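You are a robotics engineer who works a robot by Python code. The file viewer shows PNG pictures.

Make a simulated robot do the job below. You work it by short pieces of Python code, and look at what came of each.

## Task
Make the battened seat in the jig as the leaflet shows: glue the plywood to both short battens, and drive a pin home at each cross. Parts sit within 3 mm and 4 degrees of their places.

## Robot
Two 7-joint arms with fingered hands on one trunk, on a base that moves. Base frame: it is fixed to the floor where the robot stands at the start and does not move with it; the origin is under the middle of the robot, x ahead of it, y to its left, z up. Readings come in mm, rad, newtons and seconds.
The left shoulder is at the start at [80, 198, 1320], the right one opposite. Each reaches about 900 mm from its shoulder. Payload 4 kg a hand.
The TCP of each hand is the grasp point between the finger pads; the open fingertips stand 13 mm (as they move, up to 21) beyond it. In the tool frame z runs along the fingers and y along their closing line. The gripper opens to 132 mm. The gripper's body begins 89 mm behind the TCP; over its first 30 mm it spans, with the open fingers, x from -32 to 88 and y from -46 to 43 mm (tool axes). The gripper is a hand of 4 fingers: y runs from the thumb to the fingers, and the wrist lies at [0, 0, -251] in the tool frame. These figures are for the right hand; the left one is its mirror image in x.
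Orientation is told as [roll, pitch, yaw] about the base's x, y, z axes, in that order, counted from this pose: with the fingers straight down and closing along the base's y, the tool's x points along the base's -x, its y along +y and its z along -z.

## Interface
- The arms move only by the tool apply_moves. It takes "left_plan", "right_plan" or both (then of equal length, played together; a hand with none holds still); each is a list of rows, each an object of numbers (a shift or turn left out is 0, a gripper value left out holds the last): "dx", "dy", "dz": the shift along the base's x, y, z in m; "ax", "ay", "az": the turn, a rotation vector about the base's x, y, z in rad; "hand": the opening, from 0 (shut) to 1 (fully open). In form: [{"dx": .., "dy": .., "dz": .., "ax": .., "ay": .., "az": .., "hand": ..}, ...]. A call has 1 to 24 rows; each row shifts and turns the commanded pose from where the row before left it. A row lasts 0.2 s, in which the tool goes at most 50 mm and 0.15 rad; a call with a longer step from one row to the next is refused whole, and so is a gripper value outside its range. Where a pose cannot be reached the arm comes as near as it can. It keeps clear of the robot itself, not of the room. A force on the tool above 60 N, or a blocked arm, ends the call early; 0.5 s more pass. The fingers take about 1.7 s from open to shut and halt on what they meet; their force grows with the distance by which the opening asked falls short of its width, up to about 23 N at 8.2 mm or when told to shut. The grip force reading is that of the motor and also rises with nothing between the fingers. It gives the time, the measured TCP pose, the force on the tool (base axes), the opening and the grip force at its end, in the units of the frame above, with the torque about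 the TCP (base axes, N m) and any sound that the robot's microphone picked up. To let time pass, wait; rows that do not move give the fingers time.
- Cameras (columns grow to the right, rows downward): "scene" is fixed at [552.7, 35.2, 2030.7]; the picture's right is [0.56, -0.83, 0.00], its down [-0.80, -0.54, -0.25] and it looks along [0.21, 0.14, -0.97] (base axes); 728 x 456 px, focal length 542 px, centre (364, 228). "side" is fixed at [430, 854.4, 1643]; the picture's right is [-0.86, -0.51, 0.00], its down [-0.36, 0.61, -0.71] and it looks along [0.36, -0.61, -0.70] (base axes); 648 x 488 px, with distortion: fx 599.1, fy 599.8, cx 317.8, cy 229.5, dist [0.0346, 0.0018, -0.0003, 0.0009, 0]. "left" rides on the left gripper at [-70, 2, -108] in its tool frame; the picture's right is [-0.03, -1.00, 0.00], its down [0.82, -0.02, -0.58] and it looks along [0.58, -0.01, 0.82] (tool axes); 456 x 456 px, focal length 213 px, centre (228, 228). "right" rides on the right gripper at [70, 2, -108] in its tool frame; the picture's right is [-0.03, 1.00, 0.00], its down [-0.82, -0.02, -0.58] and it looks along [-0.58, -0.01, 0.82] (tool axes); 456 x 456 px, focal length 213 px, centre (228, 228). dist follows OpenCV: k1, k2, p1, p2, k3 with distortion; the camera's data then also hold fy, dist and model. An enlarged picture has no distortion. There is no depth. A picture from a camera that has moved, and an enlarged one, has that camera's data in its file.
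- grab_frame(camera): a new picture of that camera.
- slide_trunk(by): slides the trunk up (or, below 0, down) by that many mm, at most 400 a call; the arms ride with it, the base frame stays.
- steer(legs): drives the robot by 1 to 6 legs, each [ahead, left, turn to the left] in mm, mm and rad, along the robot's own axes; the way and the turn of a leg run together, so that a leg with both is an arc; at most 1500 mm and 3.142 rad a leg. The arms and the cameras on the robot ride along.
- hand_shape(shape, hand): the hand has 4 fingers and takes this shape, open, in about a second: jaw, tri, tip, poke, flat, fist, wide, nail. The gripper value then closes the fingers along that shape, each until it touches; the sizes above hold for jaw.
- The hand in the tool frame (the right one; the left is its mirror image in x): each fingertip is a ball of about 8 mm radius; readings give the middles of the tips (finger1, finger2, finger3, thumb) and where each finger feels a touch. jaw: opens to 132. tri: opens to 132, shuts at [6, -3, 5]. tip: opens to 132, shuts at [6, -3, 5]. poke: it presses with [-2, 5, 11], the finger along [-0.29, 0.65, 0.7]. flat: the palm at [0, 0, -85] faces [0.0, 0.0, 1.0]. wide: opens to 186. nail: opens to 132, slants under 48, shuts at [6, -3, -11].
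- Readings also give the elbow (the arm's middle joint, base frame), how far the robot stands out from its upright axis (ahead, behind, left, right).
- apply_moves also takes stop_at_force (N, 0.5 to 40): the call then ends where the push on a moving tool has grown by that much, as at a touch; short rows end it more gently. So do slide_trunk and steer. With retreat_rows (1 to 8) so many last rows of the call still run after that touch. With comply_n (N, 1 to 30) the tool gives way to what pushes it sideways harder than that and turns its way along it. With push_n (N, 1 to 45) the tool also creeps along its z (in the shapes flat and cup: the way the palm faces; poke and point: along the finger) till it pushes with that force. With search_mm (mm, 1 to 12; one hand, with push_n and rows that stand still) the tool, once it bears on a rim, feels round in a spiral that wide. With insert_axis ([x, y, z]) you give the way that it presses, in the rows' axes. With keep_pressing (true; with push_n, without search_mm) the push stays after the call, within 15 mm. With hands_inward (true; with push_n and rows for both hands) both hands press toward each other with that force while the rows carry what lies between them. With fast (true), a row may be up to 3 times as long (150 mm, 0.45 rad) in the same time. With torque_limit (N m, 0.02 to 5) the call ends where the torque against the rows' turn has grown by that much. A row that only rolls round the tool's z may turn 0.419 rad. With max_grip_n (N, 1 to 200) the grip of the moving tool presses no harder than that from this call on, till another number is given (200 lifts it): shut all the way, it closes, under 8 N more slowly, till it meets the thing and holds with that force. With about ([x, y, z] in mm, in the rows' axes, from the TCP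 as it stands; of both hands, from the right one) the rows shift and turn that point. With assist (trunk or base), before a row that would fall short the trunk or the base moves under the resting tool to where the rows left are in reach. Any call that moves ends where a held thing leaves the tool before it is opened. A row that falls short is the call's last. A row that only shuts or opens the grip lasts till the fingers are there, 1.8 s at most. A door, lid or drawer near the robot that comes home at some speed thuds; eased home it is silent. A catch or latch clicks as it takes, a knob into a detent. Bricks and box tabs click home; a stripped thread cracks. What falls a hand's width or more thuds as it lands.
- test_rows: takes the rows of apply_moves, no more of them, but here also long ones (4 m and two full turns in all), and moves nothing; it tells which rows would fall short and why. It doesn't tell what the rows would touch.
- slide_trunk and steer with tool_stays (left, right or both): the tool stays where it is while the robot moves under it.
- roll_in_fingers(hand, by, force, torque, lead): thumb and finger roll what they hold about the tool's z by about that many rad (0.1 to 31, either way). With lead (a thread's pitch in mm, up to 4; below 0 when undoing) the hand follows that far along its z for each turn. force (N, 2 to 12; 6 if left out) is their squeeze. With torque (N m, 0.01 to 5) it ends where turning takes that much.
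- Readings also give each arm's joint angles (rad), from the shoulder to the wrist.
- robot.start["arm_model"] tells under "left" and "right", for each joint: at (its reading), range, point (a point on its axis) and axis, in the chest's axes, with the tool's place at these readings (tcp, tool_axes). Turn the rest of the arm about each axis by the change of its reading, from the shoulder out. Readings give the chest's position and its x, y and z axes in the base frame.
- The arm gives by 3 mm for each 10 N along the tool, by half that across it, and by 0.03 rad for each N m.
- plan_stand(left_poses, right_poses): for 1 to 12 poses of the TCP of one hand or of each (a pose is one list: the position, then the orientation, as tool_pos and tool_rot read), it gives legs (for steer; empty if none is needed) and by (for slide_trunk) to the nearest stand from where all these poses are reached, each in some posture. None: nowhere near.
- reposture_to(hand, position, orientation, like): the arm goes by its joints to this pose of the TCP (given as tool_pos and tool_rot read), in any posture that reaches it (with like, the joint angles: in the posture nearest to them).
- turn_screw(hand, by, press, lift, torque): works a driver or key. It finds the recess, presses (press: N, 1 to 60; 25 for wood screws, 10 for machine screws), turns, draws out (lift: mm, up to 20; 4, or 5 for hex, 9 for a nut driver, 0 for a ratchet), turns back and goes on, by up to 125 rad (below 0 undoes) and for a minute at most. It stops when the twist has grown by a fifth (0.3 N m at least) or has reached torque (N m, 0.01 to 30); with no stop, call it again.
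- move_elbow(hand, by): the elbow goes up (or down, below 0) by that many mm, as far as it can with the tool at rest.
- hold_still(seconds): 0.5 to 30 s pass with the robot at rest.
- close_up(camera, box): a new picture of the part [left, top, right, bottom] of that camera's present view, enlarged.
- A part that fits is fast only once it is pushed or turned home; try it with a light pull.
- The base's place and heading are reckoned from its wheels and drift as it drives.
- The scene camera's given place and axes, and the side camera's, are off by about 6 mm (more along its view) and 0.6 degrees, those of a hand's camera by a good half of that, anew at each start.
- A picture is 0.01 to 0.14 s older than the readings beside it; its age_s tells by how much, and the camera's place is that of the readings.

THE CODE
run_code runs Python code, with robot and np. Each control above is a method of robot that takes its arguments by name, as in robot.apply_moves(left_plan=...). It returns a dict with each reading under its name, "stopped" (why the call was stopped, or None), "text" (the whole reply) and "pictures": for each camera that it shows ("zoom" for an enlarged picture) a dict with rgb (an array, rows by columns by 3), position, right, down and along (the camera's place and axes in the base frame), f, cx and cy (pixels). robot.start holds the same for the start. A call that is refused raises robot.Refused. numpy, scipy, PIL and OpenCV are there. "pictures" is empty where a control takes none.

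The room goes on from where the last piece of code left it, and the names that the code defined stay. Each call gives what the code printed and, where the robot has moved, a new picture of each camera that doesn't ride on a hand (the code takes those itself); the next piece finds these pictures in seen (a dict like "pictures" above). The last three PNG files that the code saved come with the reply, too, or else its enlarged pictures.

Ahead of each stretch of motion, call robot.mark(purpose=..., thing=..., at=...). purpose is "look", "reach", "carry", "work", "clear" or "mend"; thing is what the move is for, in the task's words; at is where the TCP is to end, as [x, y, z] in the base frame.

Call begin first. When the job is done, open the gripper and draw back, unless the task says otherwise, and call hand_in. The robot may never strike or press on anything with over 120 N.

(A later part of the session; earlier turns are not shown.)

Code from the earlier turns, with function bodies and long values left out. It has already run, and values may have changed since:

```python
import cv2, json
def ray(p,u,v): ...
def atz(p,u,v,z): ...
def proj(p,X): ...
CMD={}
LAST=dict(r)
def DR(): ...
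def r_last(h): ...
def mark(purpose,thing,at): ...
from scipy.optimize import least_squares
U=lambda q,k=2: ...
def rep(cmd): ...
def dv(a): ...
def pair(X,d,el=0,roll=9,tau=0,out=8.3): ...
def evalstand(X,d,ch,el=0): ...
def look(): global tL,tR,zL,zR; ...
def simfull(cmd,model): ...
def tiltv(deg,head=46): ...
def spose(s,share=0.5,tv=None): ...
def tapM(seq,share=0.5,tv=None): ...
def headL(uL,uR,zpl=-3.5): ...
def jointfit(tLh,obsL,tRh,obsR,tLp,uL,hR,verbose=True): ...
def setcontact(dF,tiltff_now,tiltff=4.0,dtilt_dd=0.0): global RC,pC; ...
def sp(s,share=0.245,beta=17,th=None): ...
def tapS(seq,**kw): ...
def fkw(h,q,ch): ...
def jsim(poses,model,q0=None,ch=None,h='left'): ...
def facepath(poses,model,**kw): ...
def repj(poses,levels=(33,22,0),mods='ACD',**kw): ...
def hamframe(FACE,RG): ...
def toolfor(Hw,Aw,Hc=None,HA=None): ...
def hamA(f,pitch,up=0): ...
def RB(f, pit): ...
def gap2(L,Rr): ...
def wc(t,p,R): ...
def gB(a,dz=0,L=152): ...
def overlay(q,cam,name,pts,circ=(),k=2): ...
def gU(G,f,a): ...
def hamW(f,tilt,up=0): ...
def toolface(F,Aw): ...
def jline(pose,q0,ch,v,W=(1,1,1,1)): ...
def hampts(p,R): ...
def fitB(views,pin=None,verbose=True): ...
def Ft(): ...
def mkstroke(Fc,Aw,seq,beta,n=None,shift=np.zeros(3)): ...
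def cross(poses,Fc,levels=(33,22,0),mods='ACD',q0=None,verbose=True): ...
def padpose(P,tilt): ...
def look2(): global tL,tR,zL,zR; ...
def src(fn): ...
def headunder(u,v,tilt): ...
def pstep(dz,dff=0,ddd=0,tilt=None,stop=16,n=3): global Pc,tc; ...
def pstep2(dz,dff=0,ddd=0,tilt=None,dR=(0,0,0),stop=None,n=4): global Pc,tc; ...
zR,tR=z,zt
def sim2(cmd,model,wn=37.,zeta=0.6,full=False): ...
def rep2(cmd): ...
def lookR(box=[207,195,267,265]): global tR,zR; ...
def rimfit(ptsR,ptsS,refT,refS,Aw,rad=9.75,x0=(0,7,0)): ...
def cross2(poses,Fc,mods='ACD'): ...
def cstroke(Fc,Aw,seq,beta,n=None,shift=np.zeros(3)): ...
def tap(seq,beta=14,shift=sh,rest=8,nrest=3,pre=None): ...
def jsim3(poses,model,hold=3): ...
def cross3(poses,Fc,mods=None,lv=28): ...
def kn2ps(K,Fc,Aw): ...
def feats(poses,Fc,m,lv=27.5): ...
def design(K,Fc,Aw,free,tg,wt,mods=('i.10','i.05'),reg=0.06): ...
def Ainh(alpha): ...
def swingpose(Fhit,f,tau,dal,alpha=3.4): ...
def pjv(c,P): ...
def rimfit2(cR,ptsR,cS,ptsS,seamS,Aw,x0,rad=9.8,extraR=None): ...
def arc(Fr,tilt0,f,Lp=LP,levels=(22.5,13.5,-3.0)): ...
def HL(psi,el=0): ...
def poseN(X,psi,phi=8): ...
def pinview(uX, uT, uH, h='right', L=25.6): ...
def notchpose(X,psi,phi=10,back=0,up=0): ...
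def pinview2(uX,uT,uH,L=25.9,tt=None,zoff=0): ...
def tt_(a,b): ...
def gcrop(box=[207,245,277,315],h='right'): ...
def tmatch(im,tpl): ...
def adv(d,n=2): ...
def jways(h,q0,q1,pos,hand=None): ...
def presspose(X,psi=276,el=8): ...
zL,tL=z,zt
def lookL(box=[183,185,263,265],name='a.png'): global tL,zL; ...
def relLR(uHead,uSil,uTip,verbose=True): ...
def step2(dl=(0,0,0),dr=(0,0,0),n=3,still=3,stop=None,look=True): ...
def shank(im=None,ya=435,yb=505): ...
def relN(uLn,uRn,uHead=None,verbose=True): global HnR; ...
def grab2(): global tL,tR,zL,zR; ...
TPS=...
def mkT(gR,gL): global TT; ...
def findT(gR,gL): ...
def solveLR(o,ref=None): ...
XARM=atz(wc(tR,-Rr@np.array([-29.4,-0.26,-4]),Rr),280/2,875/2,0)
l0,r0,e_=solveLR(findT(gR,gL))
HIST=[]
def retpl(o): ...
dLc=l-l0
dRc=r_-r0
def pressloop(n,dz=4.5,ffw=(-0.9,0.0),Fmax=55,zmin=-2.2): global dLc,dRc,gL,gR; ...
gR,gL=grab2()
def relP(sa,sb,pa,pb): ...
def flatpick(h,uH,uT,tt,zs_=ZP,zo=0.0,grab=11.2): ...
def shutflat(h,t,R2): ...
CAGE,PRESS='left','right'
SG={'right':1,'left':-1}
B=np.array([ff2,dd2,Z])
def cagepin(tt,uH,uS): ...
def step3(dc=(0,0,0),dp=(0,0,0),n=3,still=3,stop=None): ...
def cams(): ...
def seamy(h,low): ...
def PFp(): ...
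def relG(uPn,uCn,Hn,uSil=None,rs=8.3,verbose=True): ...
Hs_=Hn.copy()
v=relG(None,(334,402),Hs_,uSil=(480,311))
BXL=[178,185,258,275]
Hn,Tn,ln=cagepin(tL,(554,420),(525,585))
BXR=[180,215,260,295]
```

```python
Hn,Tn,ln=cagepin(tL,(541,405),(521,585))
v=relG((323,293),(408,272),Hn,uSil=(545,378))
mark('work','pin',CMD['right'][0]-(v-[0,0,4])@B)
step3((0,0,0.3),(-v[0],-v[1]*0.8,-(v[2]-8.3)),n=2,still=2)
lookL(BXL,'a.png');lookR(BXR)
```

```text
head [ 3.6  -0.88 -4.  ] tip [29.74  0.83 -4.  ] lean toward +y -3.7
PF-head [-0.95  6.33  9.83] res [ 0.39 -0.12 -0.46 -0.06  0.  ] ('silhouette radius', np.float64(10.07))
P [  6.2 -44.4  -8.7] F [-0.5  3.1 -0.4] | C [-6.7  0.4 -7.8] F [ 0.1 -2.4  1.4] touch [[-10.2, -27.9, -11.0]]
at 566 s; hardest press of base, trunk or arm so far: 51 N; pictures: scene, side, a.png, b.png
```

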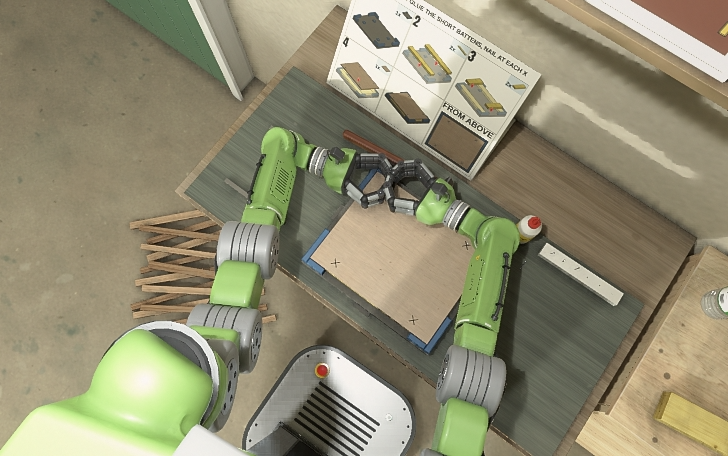

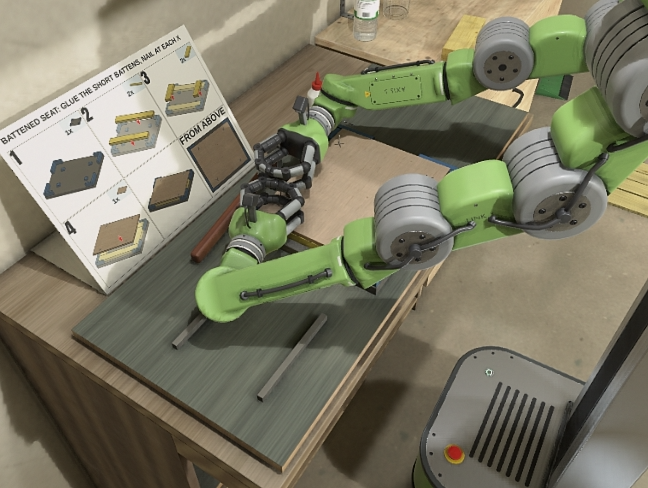

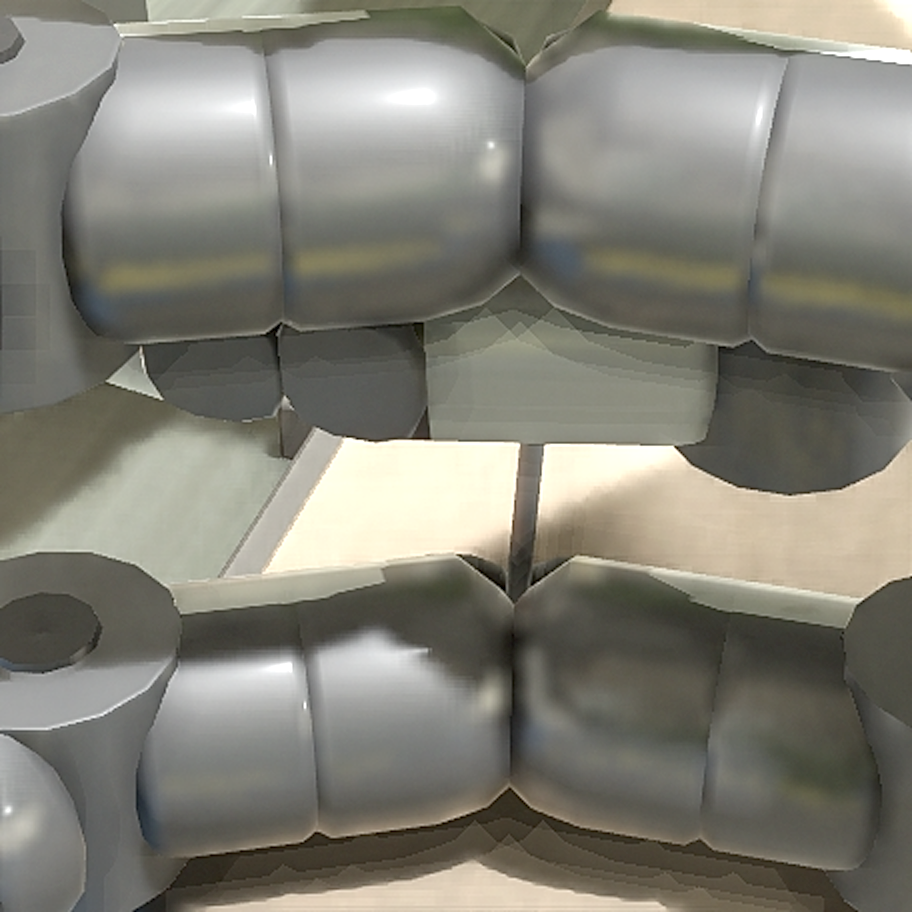

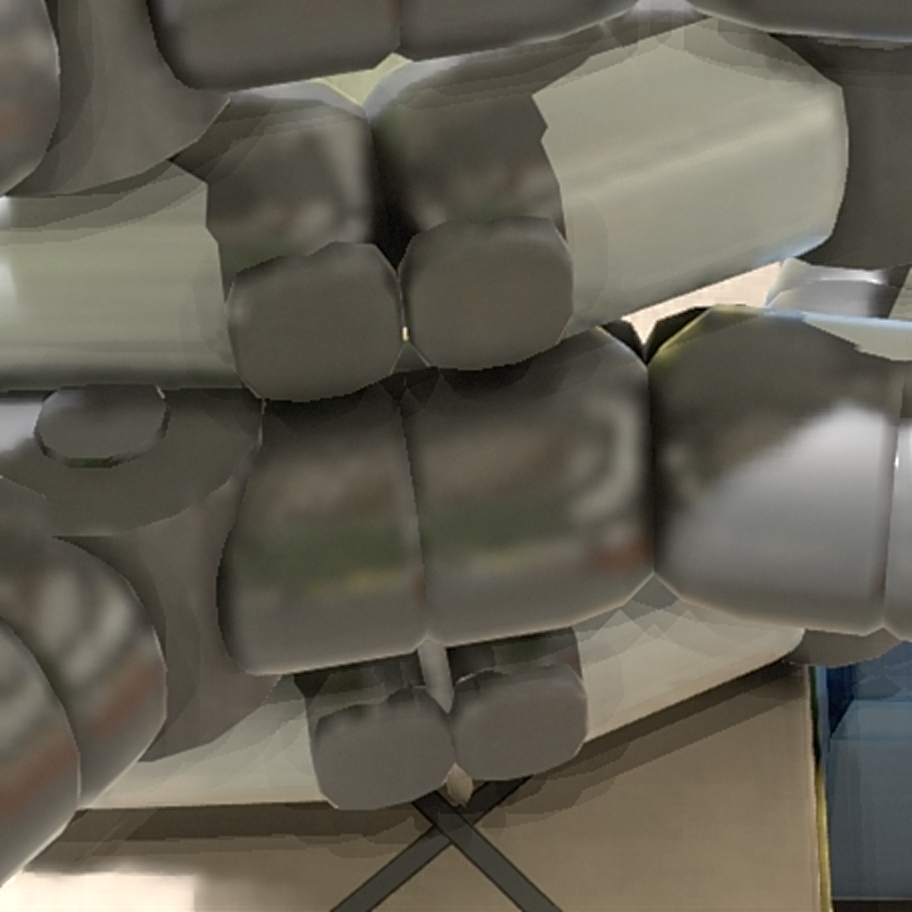

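```python
Hn[1]=-0.35
v=relG((284,356),(402,306),Hn,uSil=(531,443))
Rc=r_last(CAGE)[1];Rp_=r_last(PRESS)[1];x=v@B-Rp_@PFp()+Rc@Hn
print('touch in cage tool',(Rc.T@(x+Rp_@np.array([-10.2,-27.9,-11.0]))).round(1))
for y in(-6,-12.5,-18,-28.5): print(y,(Rc.T@(x+Rp_@np.array([-18.3,y,-10.8-0.13*(-y-5.5)]))).round(1))
```

```text
PF-head [-0.09  2.37  7.99] res [-0.13  0.04  0.16  0.02  0.  ] ('silhouette radius', np.float64(10.19))
touch in cage tool [-11.8 -14.8  -8.1]
-6 [-3.8  6.3 -2. ]
-12.5 [-3.9 -0.2 -2.7]
-18 [-4.  -5.7 -3.3]
-28.5 [ -4.2 -16.3  -4.4]
at 566 s; hardest press of base, trunk or arm so far: 51 N; pictures: none, as the robot has not moved
```

```python
step3((0,0,2.0),(0,0,-0.3),n=2,still=3)
BXR=[180,220,260,300]
lookL(BXL,'a.png');lookR(BXR)
```

```text
P [  6.4 -44.7  -8.3] F [-0.7  2.   0.5] | C [-6.6  2.1 -7.5] F [ 0.4 -2.1 -0.6] touch [[-11.8, -28.1, -12.7]]
at 567 s; hardest press of base, trunk or arm so far: 51 N; pictures: scene, side, a.png, b.png
```

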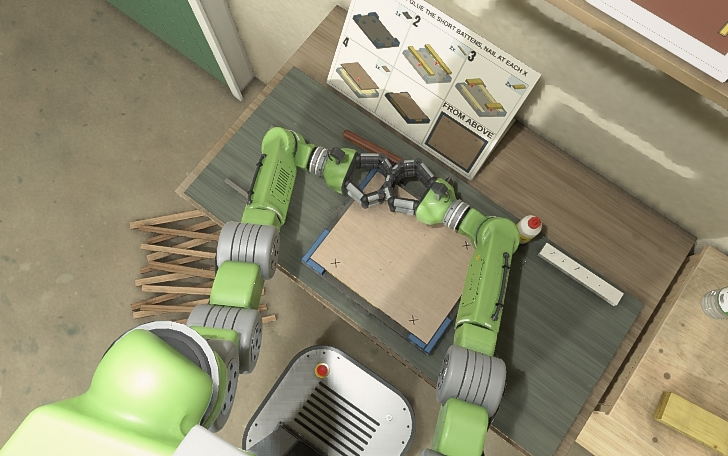

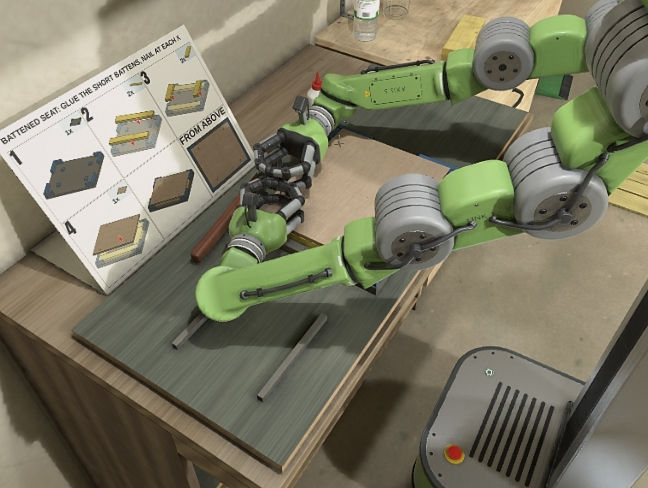

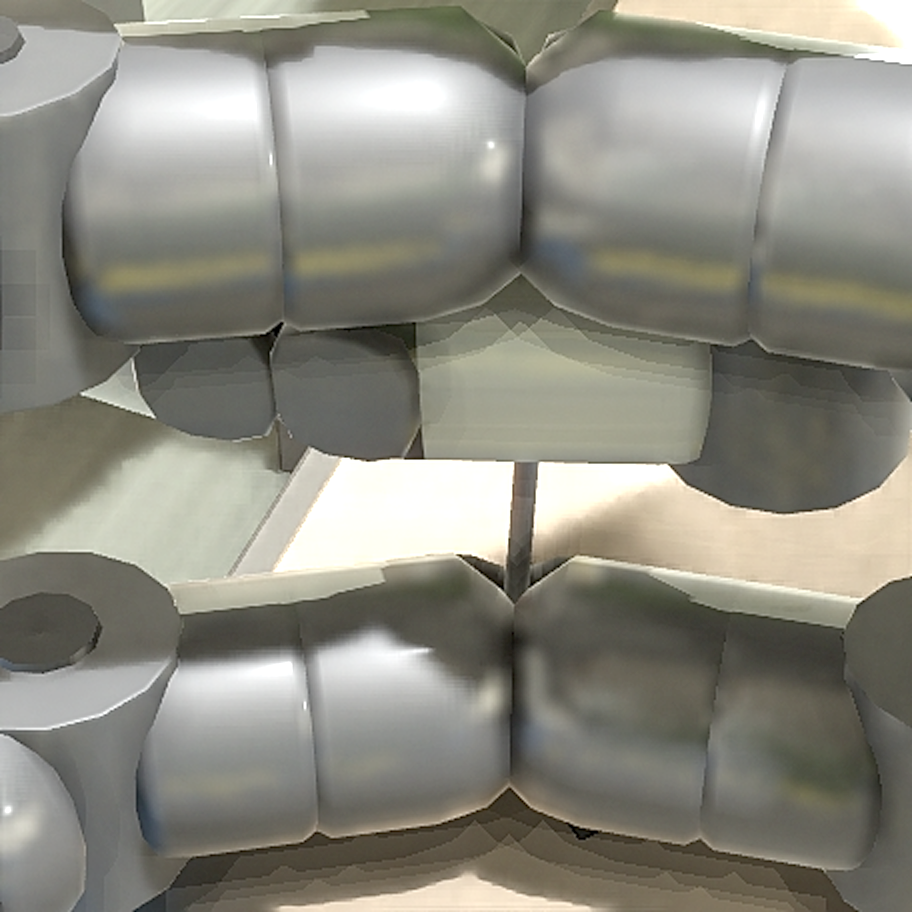

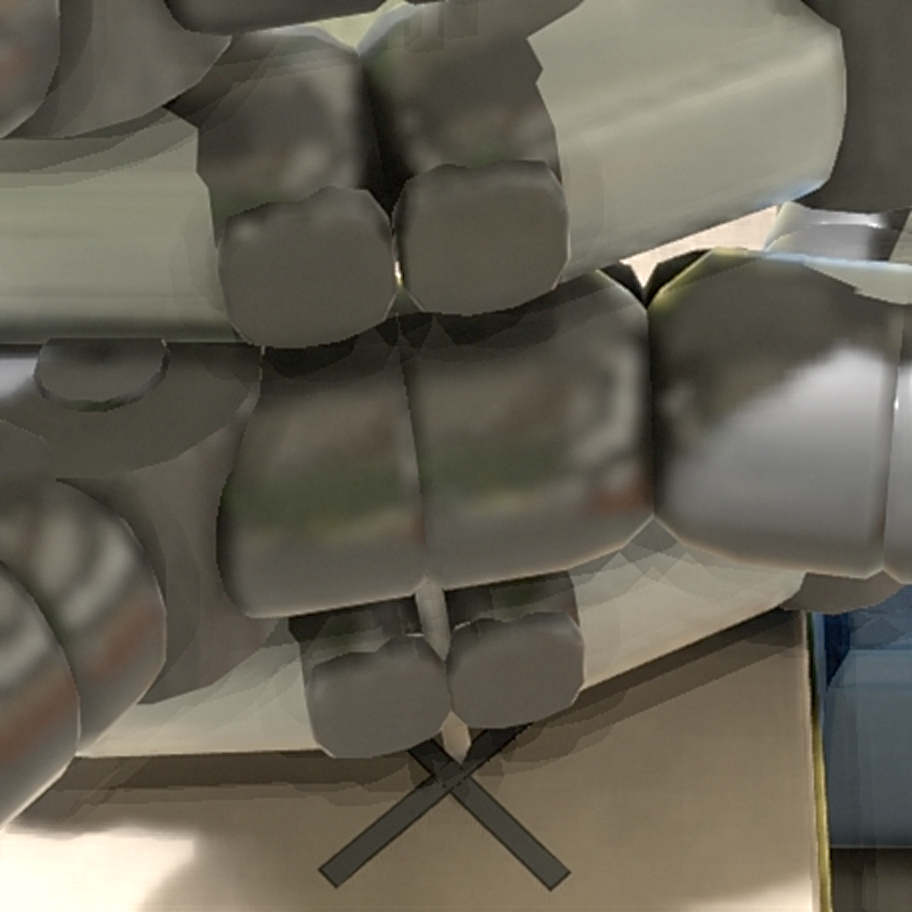

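```python
Hn[1]=0.0
v=relG((276,378),(395,252),Hn)
step3((0,0,0.8),(0,0,-2.6),n=2,still=3)
lookL(BXL,'a.png');lookR(BXR)
```

```text
PF-head [-0.03  1.41  7.1 ] res [-0.1   0.03  0.12  0.01] 
P [  5.5 -43.4 -10. ] F [-0.   0.4  3.9] | C [-7.   2.  -7.6] F [ 0.2 -0.6 -3.8] touch []
at 568 s; hardest press of base, trunk or arm so far: 51 N; pictures: scene, side, a.png, b.png
```

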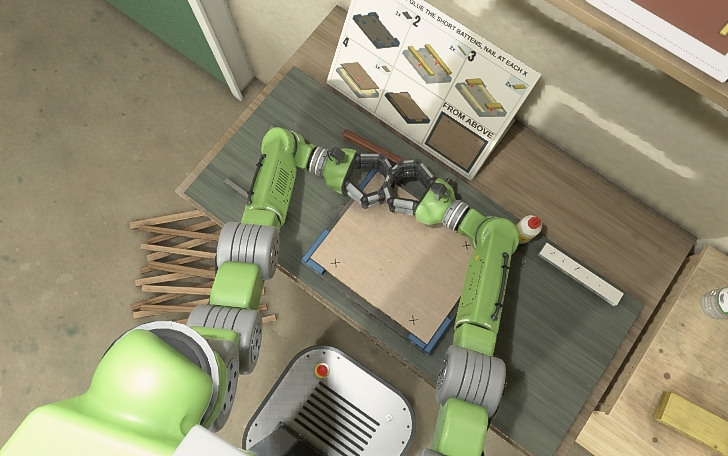

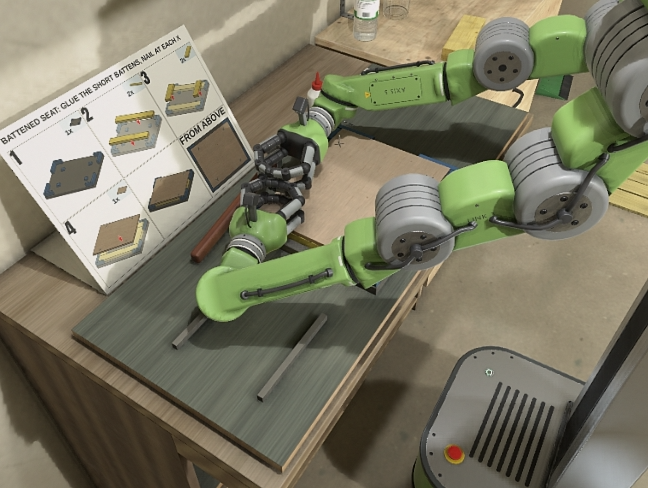

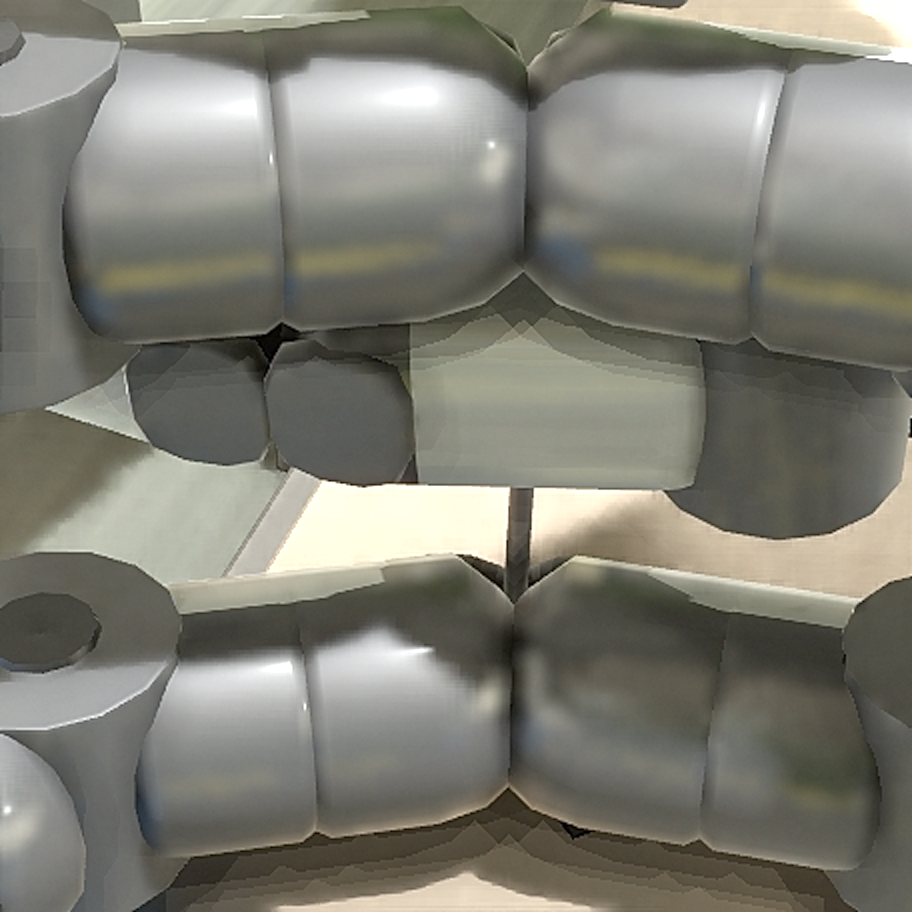

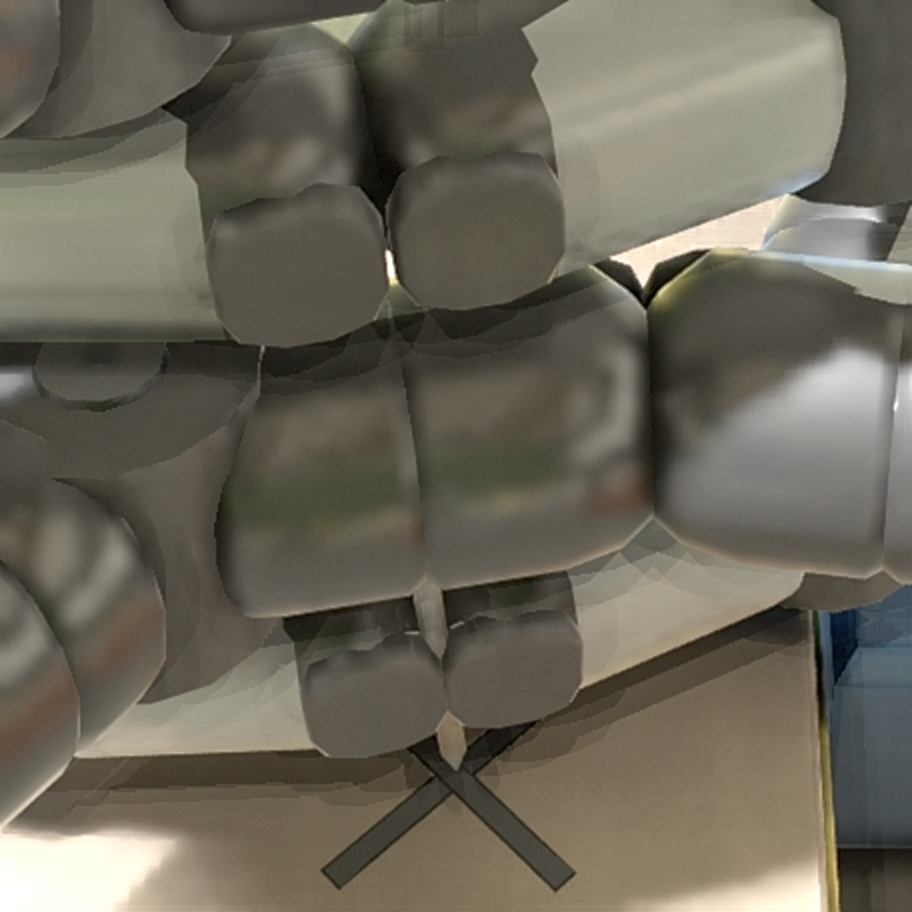

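```python
v=relG((269,402),(387,249),Hn)
def grabG():
    lookL(BXL,'a.png');lookR(BXR);g=lambda q:cv2.cvtColor(U(q),cv2.COLOR_RGB2GRAY).astype(np.float32)
    return (g(zR),g(zL)) if CAGE=='right' else (g(zL),g(zR))     # cage picture ('R' slot), presser picture ('L' slot)
def setT(uPn,uXc,uCn,uXp):
    global TPS
    i=lambda u,a,b,c,d:(int(u[0]+a),int(u[1]+b),int(u[0]+c),int(min(u[1]+d,910)))
    TPS={'Ln':('R',i(uPn,-125,-45,125,60),tuple(uPn)),'Rn':('L',i(uCn,-185,-95,185,12),tuple(uCn)),'Xl':('L',i(uXp,-135,25,135,112),tuple(uXp))}
    if uXc is not None: TPS['Xr']=('R',i(uXc,-30,-6,30,22),tuple(uXc))
def solveG(o,prior=None):
    tC,tP=cams();Rc=r_last(CAGE)[1];Rp_=r_last(PRESS)[1];pf_=PFp();cg=np.array([-18*SG[CAGE],0,-4.])
    def f(x):
        l,r_=x[:3],x[3:];cC=wc(tC,r_,Rc);cP=wc(tP,l,Rp_);w=lambda k:1.0 if o[k][1]>.6 else .02
        e=np.r_[(np.array(proj(cC,l+Rp_@NPg))*2-o['Ln'][0])*w('Ln'),(np.array(proj(cP,r_+Rc@NCg))*2-o['Rn'][0])*w('Rn'),(np.array(proj(cP,np.zeros(3)))*2-o['Xl'][0])*w('Xl')]/15
        if XARM is not None and 'Xr' in o: e=np.r_[e,(np.array(proj(cC,XARM))*2-o['Xr'][0])*(0.7 if o['Xr'][1]>.8 else .02)/15]
        return np.r_[e,0.25*((r_+Rc@cg)[2]-prior)]
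    s=least_squares(f,np.r_[np.array([0,0,33.7])-Rp_@pf_,np.array([0,0,12.])-Rc@cg]);x=s.x
    return B@(x[:3]+Rp_@pf_),B@(x[3:]+Rc@cg),np.abs(s.fun).max(),x
def startpress(uPn,uXc,uCn,uXp,zc):
    global gR,gL,l0,r0,XARM,HIST,dLc,dRc,NPg,NCg,ZC
    NPg=np.array([-18.2*SG[PRESS],seamy(PRESS,1),-2.5]);NCg=np.array([17.8*SG[CAGE],seamy(CAGE,0)+0.3,-2.5]);ZC=zc
    gR,gL=grabG();setT(uPn,uXc,uCn,uXp);mkT(gR,gL);XARM=None;o=findT(gR,gL);l0,r0,e_,x=solveG(o,ZC)
    if uXc is not None: XARM=atz(wc(cams()[0],x[3:],r_last(CAGE)[1]),uXc[0]/2,uXc[1]/2,0)
    print('start',l0.round(2),r0.round(2),round(e_,2));HIST=[];dLc=np.zeros(3);dRc=np.zeros(3)
def pressG(n,dz=4.0,ffw=(-0.7,0.0),Fmax=46,zmin=-6.5,follow=0.0):
    global gR,gL,dLc,dRc
    for i in range(n):
        big=np.abs(dLc[:2]).max()>1.3;fc=HIST[-1][3] if HIST else np.zeros(3);fp=HIST[-1][2] if HIST else np.zeros(3)
        dzz=0 if big else min(dz,(53-fp[2])/2.1)
        d=(-0.7*dLc[0]+ffw[0]*dzz/4,-0.7*dLc[1]+ffw[1]*dzz/4,-dzz)
        dr=(np.clip(0.22*fc[0],-.7,.7),np.clip(0.22*fc[1],-.7,.7),-follow if fp[2]>27 else 0)
        r,fl,fr=step3(dr,d,n=2,still=3);gR,gL=grabG();o=findT(gR,gL);l,r_,e_,_=solveG(o,ZC+(r_last(CAGE)[0][2]-Z00)*0.7);dLc=l-l0;dRc=r_-r0
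        HIST.append((d,dr,fl,fr,dLc,dRc));print('   cmd',np.round(d,1),np.round(dr,1),'dP',dLc.round(2),'dC',dRc.round(2),'res',round(e_,2),[round(o[k][1],2) for k in o])
        if min(o[k][1] for k in('Ln','Rn','Xl'))<.6: print('lost');break
        retpl(o)
        if r['stopped'] or dLc[2]<zmin or fl[2]>Fmax: break
Z00=r_last(CAGE)[0][2];startpress((269,402),(577,830),(387,249),(451,781),13.2)
mark('work','pin',CMD[PRESS][0]-[0,0,12])
pressG(3,dz=3.5,ffw=(-0.6,0.3),zmin=-2.4)
```

```text
PF-head [0.46 0.66 5.97] res [ 0.03 -0.01 -0.03 -0.  ] 
start [-0.12  0.08 33.57] [-0.6  -0.54 13.2 ] 0.03
P [  7.8 -44.7 -10.4] F [-0.7  0.5  9.2] | C [-7.1  2.1 -7.7] F [ 0.9 -0.4 -6.4] touch []
   cmd [-0.5  0.3 -3.5] [0. 0. 0.] dP [ 1.1   0.18 -0.74] dC [-0.04  0.06 -0.05] res 0.03 [0.86, 0.96, 0.99, 0.98]
P [  7.7 -44.4 -10.7] F [ 0.  -0.1 13.6] | C [-6.8  2.3 -7.8] F [-0.3 -1.  -7.3] touch [[-20.9, -7.9, -9.8]]
   cmd [-1.3  0.1 -3.5] [ 0.2 -0.1  0. ] dP [ 0.93  0.39 -1.1 ] dC [ 0.12  0.22 -0.17] res 0.12 [0.96, 0.96, 0.99, 0.93]
P [  8.2 -43.6 -11.3] F [-0.7 -0.1 20.7] | C [-8.4  2.  -6.8] F [ 1.2  0.6 -8.4] touch [[-21.7, -10.4, -10.6]]
   cmd [-1.2 -0.  -3.5] [-0.1 -0.2  0. ] dP [ 0.99  0.62 -1.42] dC [-0.17  0.2  -0.1 ] res 0.16 [0.97, 0.95, 0.99, 0.94]
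at 571 s; hardest press of base, trunk or arm so far: 51 N; pictures: scene, side, a.png, b.png
```

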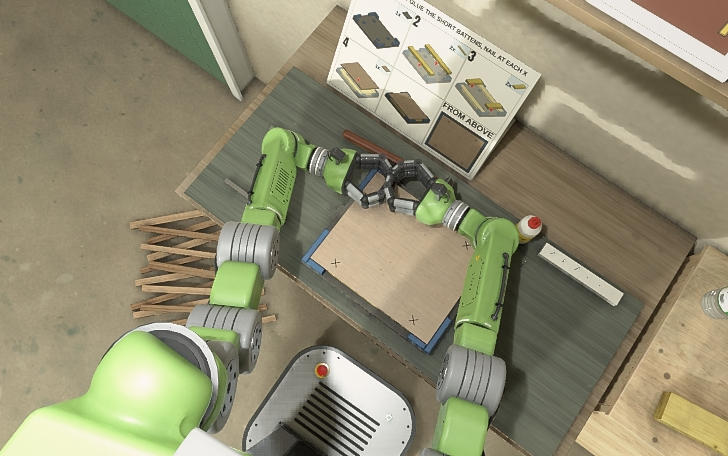

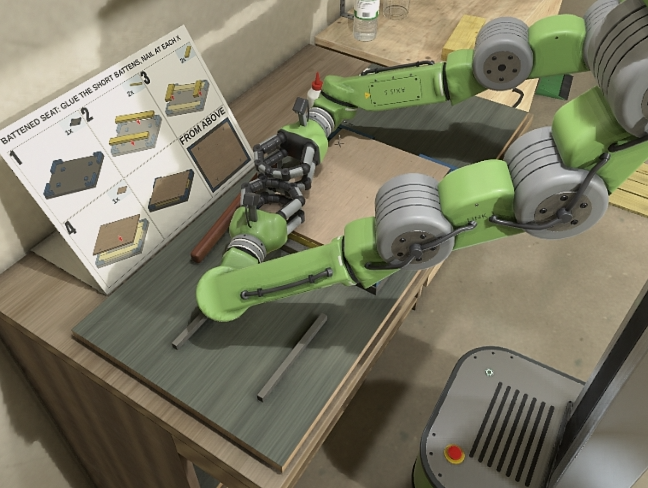

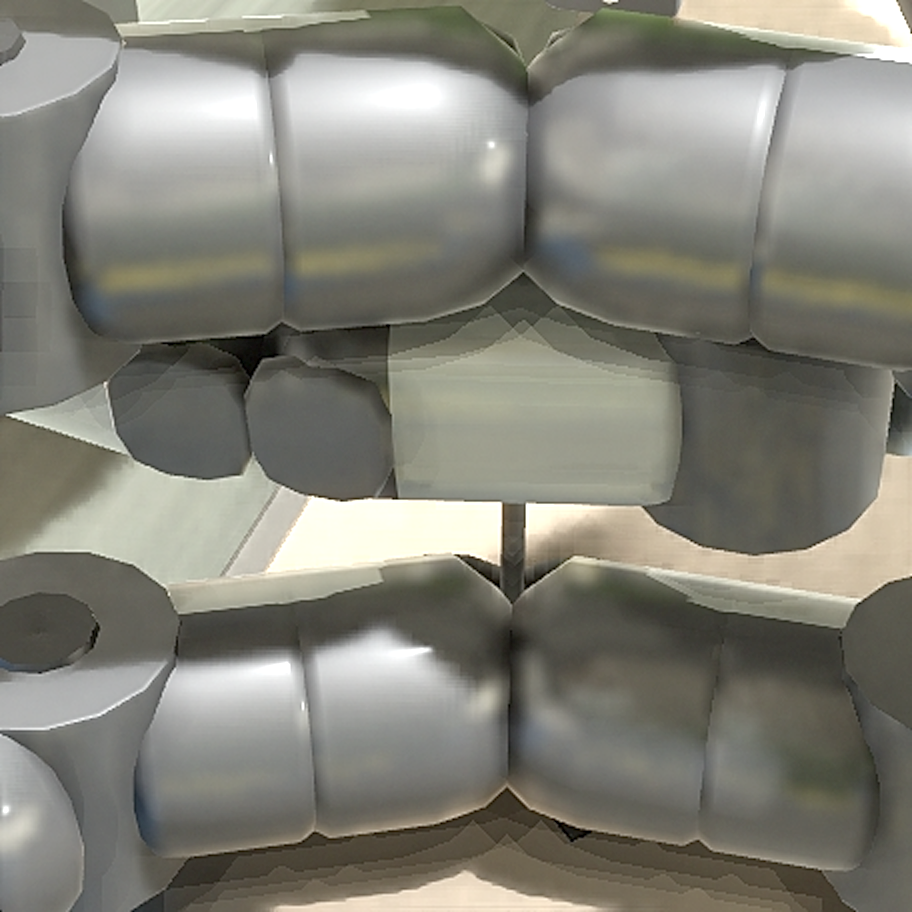

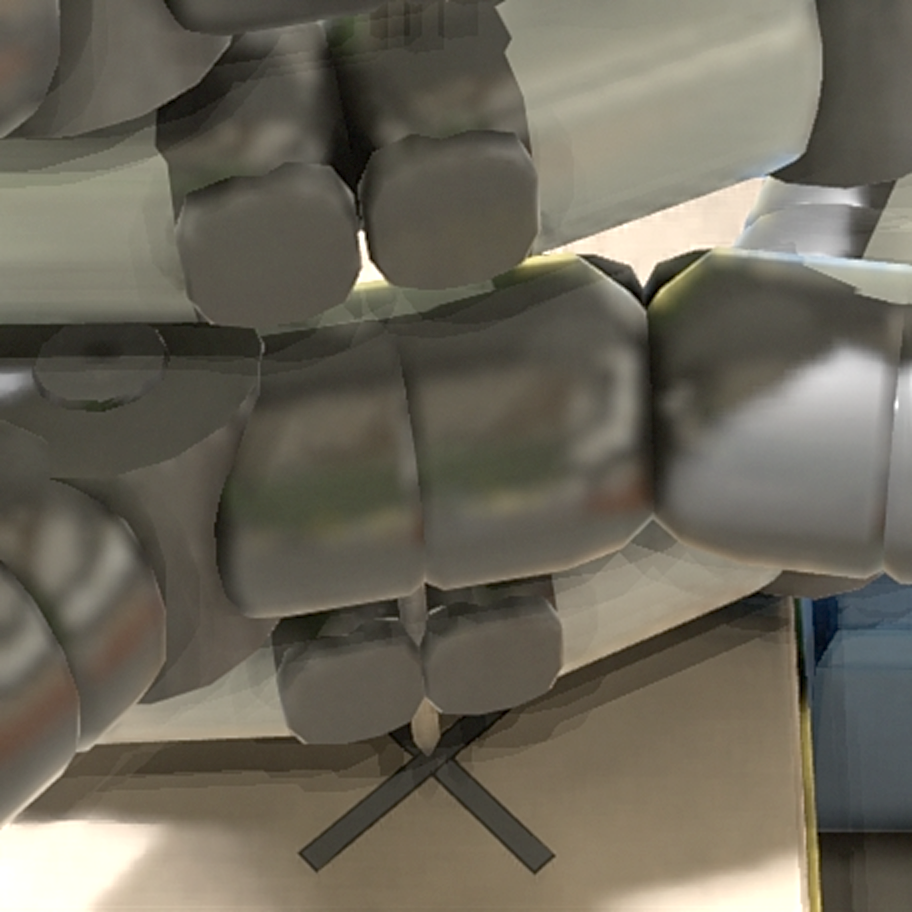

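```python
robot.mark(purpose='work',thing='pin (far left cross)',at=[892,205,940])
pressG(3,dz=4,ffw=(-0.9,0.1),Fmax=48,follow=1.5)
from PIL import Image
def showG():
    a=gR['rgb'] if isinstance(gR,dict) else gR
    return a
print(type(gR))
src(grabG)
```

```text
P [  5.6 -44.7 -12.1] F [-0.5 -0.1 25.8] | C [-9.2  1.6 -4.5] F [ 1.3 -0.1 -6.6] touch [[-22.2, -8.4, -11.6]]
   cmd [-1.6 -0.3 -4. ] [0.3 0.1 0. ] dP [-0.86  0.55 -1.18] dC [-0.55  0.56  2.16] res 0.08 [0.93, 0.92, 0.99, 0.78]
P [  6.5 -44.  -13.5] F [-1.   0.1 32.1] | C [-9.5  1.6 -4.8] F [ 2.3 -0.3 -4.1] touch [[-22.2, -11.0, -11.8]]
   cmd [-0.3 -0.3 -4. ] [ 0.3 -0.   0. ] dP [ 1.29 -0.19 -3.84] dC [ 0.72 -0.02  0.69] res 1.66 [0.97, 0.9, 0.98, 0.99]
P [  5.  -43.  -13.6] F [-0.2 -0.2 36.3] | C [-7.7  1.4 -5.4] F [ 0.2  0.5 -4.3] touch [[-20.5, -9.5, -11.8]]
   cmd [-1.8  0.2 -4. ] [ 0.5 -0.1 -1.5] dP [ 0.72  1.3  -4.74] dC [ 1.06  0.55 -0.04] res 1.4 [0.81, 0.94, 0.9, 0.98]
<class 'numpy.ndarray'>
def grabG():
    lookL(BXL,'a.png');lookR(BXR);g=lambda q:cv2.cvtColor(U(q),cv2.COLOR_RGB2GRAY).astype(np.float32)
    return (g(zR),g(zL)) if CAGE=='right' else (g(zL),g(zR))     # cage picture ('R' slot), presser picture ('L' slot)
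at 575 s; hardest press of base, trunk or arm so far: 51 N; pictures: scene, side, a.png, b.png
```

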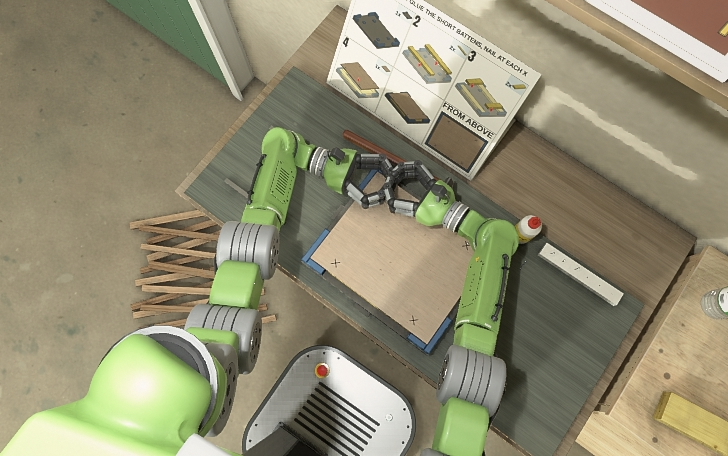

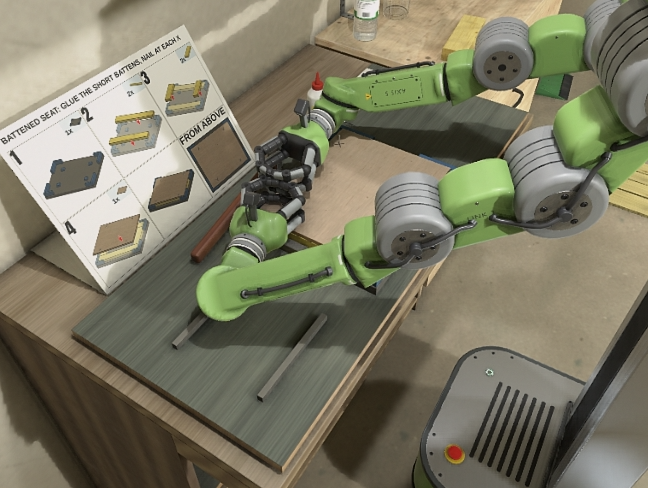

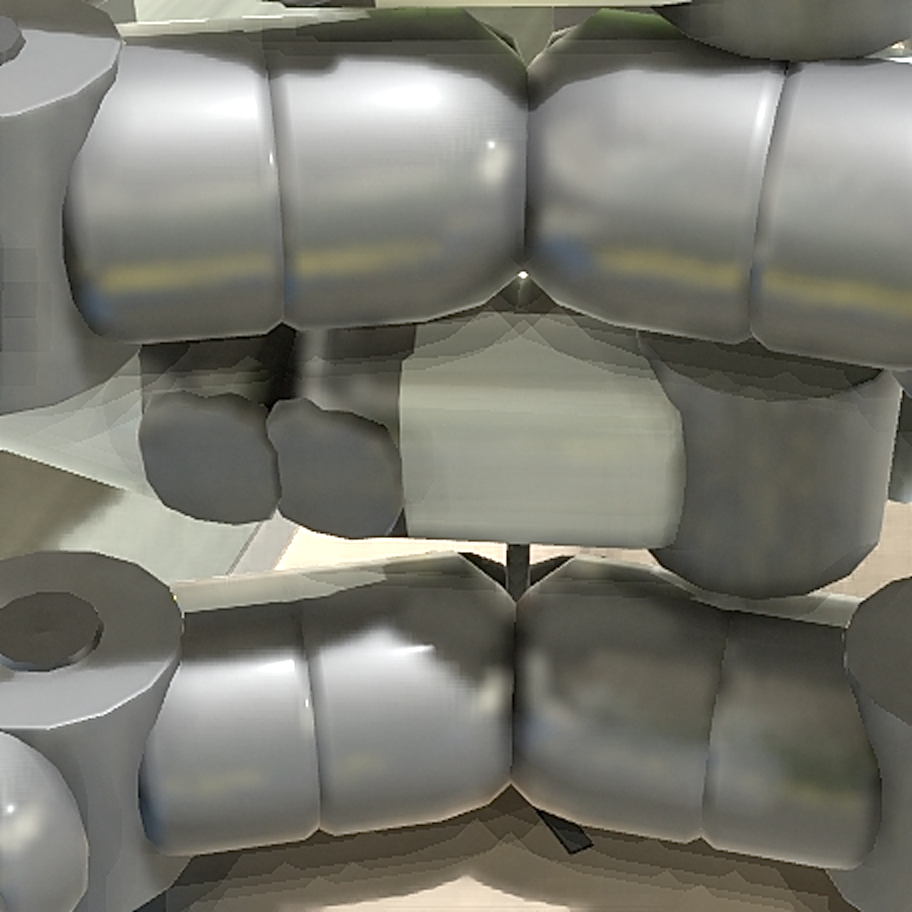

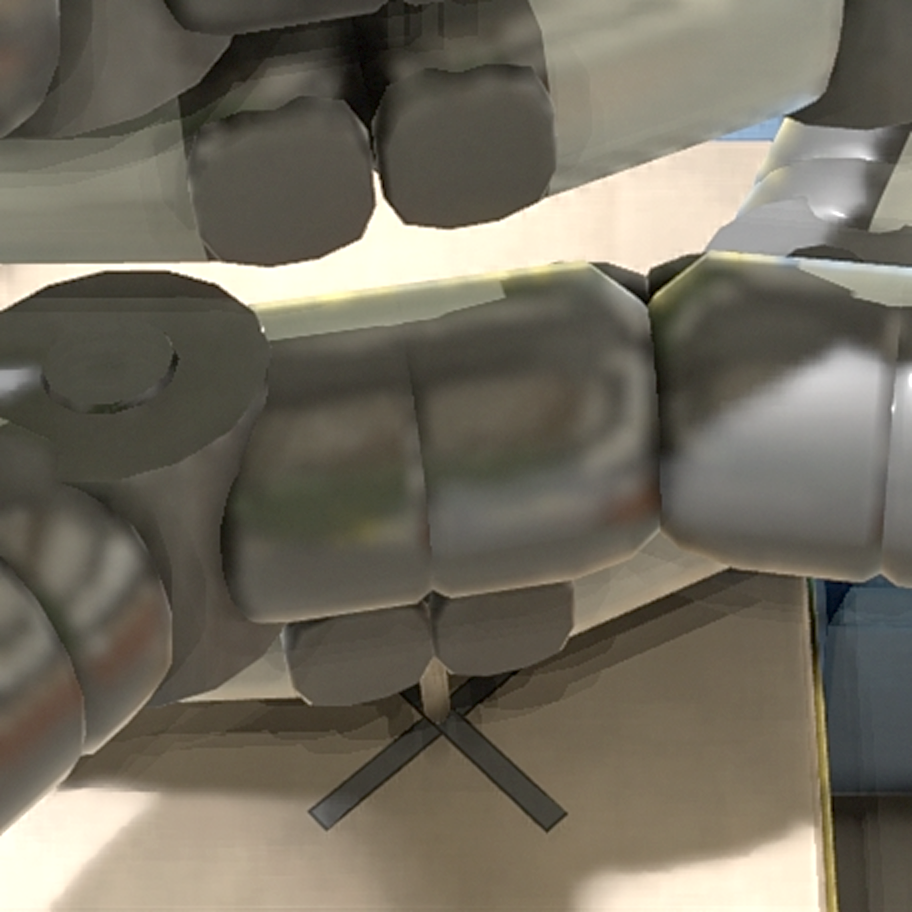

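```python
dLc=np.array([0.7,0.6,dLc[2]])
r,fl,fr=step3((0,0.1,-1.5),(-1.2,-0.3,-4),n=2,still=3);HIST.append(((-1.2,-0.3,-4),(0,0.1,-1.5),fl,fr,dLc,dRc))
gR,gL=grabG();o=findT(gR,gL);print({k:(np.round(o[k][0],1),round(o[k][1],2)) for k in o})
l,r_,e_,_=solveG(o,ZC+(r_last(CAGE)[0][2]-Z00)*0.7);print((l-l0).round(2),(r_-r0).round(2),e_)
```

```text
P [  5.7 -43.1 -15.7] F [ 0.2  0.6 41.9] | C [-8.   1.  -5.9] F [ 0.2  0.4 -2.2] touch [[-21.0, -10.7, -12.0]]
{'Ln': (array([282.6, 459.7]), 0.97), 'Rn': (array([381.7, 164. ]), 0.95), 'Xl': (array([451.5, 717.2]), 0.96), 'Xr': (array([617.4, 832. ]), 0.97)}
[-0.    1.27 -4.94] [ 0.65  0.32 -0.18] 1.3868129655260826
at 576 s; hardest press of base, trunk or arm so far: 51 N; pictures: scene, side, a.png, b.png
```

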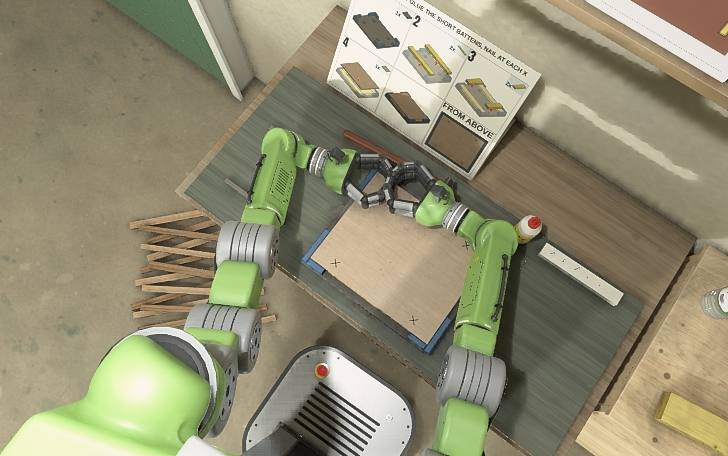

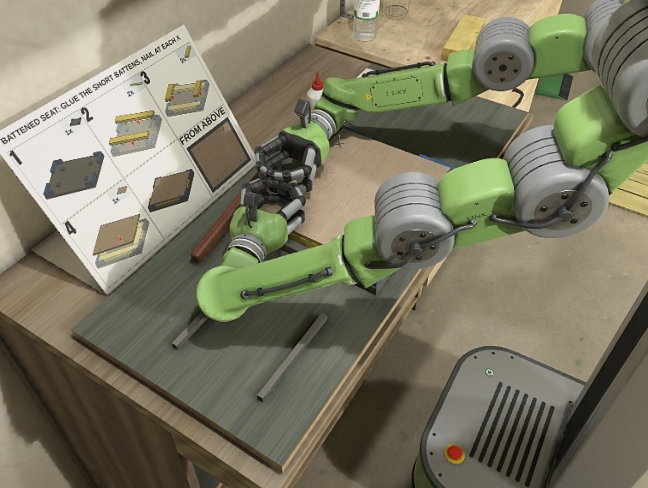

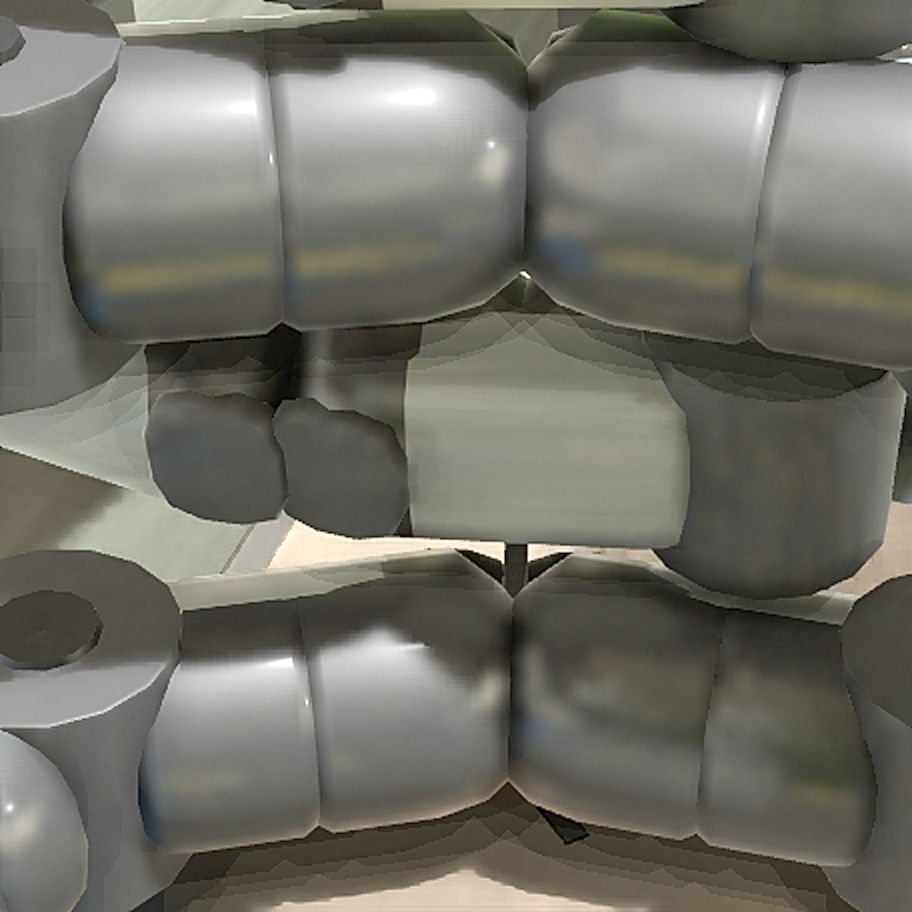

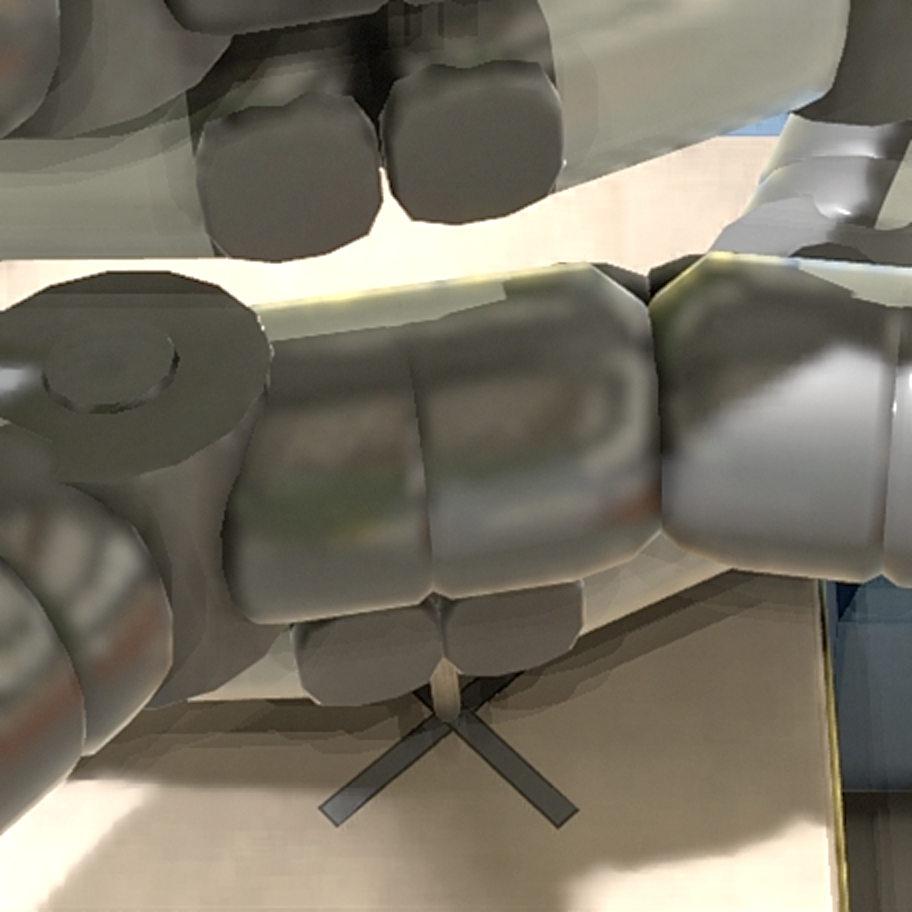

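```python
for d,dr in [((-0.7,-0.4,-4),(0,0.1,-1.0)),((-0.5,-0.2,-3.0),(0,0,-0.7))]:
    r,fl,fr=step3(dr,d,n=2,still=3);HIST.append((d,dr,fl,fr,dLc,dRc))
    gR,gL=grabG();o=findT(gR,gL);print({k:(np.round(o[k][0],1),round(o[k][1],2)) for k in o})
    l,r_,e_,_=solveG(o,ZC+(r_last(CAGE)[0][2]-Z00)*0.7);print((l-l0).round(2),(r_-r0).round(2),e_)
    if fl[2]>49.5 or abs((l-l0)[0])>1.5 or r['stopped']: break
```

```text
P [  5.3 -43.9 -16.2] F [-0.9  0.9 49.2] | C [-9.4  2.8 -9. ] F [ 3.8 -0.3 -1.8] touch [[-21.0, -9.7, -12.2]]
{'Ln': (array([264.8, 467.7]), 0.95), 'Rn': (array([363. , 176.7]), 0.94), 'Xl': (array([449.7, 720.7]), 0.86), 'Xr': (array([605.7, 832. ]), 0.98)}
[ 0.19  0.78 -5.42] [-0.11  0.49 -0.57] 1.3631167218420204
P [  5.9 -43.8 -17.2] F [-0.6  1.2 52.6] | C [-9.4  2.9 -9.5] F [ 3.6 -1.2 -2.3] touch [[-21.3, -9.8, -12.0]]
{'Ln': (array([263.9, 467.7]), 0.95), 'Rn': (array([362.3, 176.4]), 0.94), 'Xl': (array([447.5, 713.8]), 0.85), 'Xr': (array([604., 832.]), 0.98)}
[ 0.17  1.08 -5.72] [-0.16  0.76 -0.83] 1.2934772078260797
at 578 s; hardest press of base, trunk or arm so far: 51 N; pictures: scene, side, a.png, b.png
```

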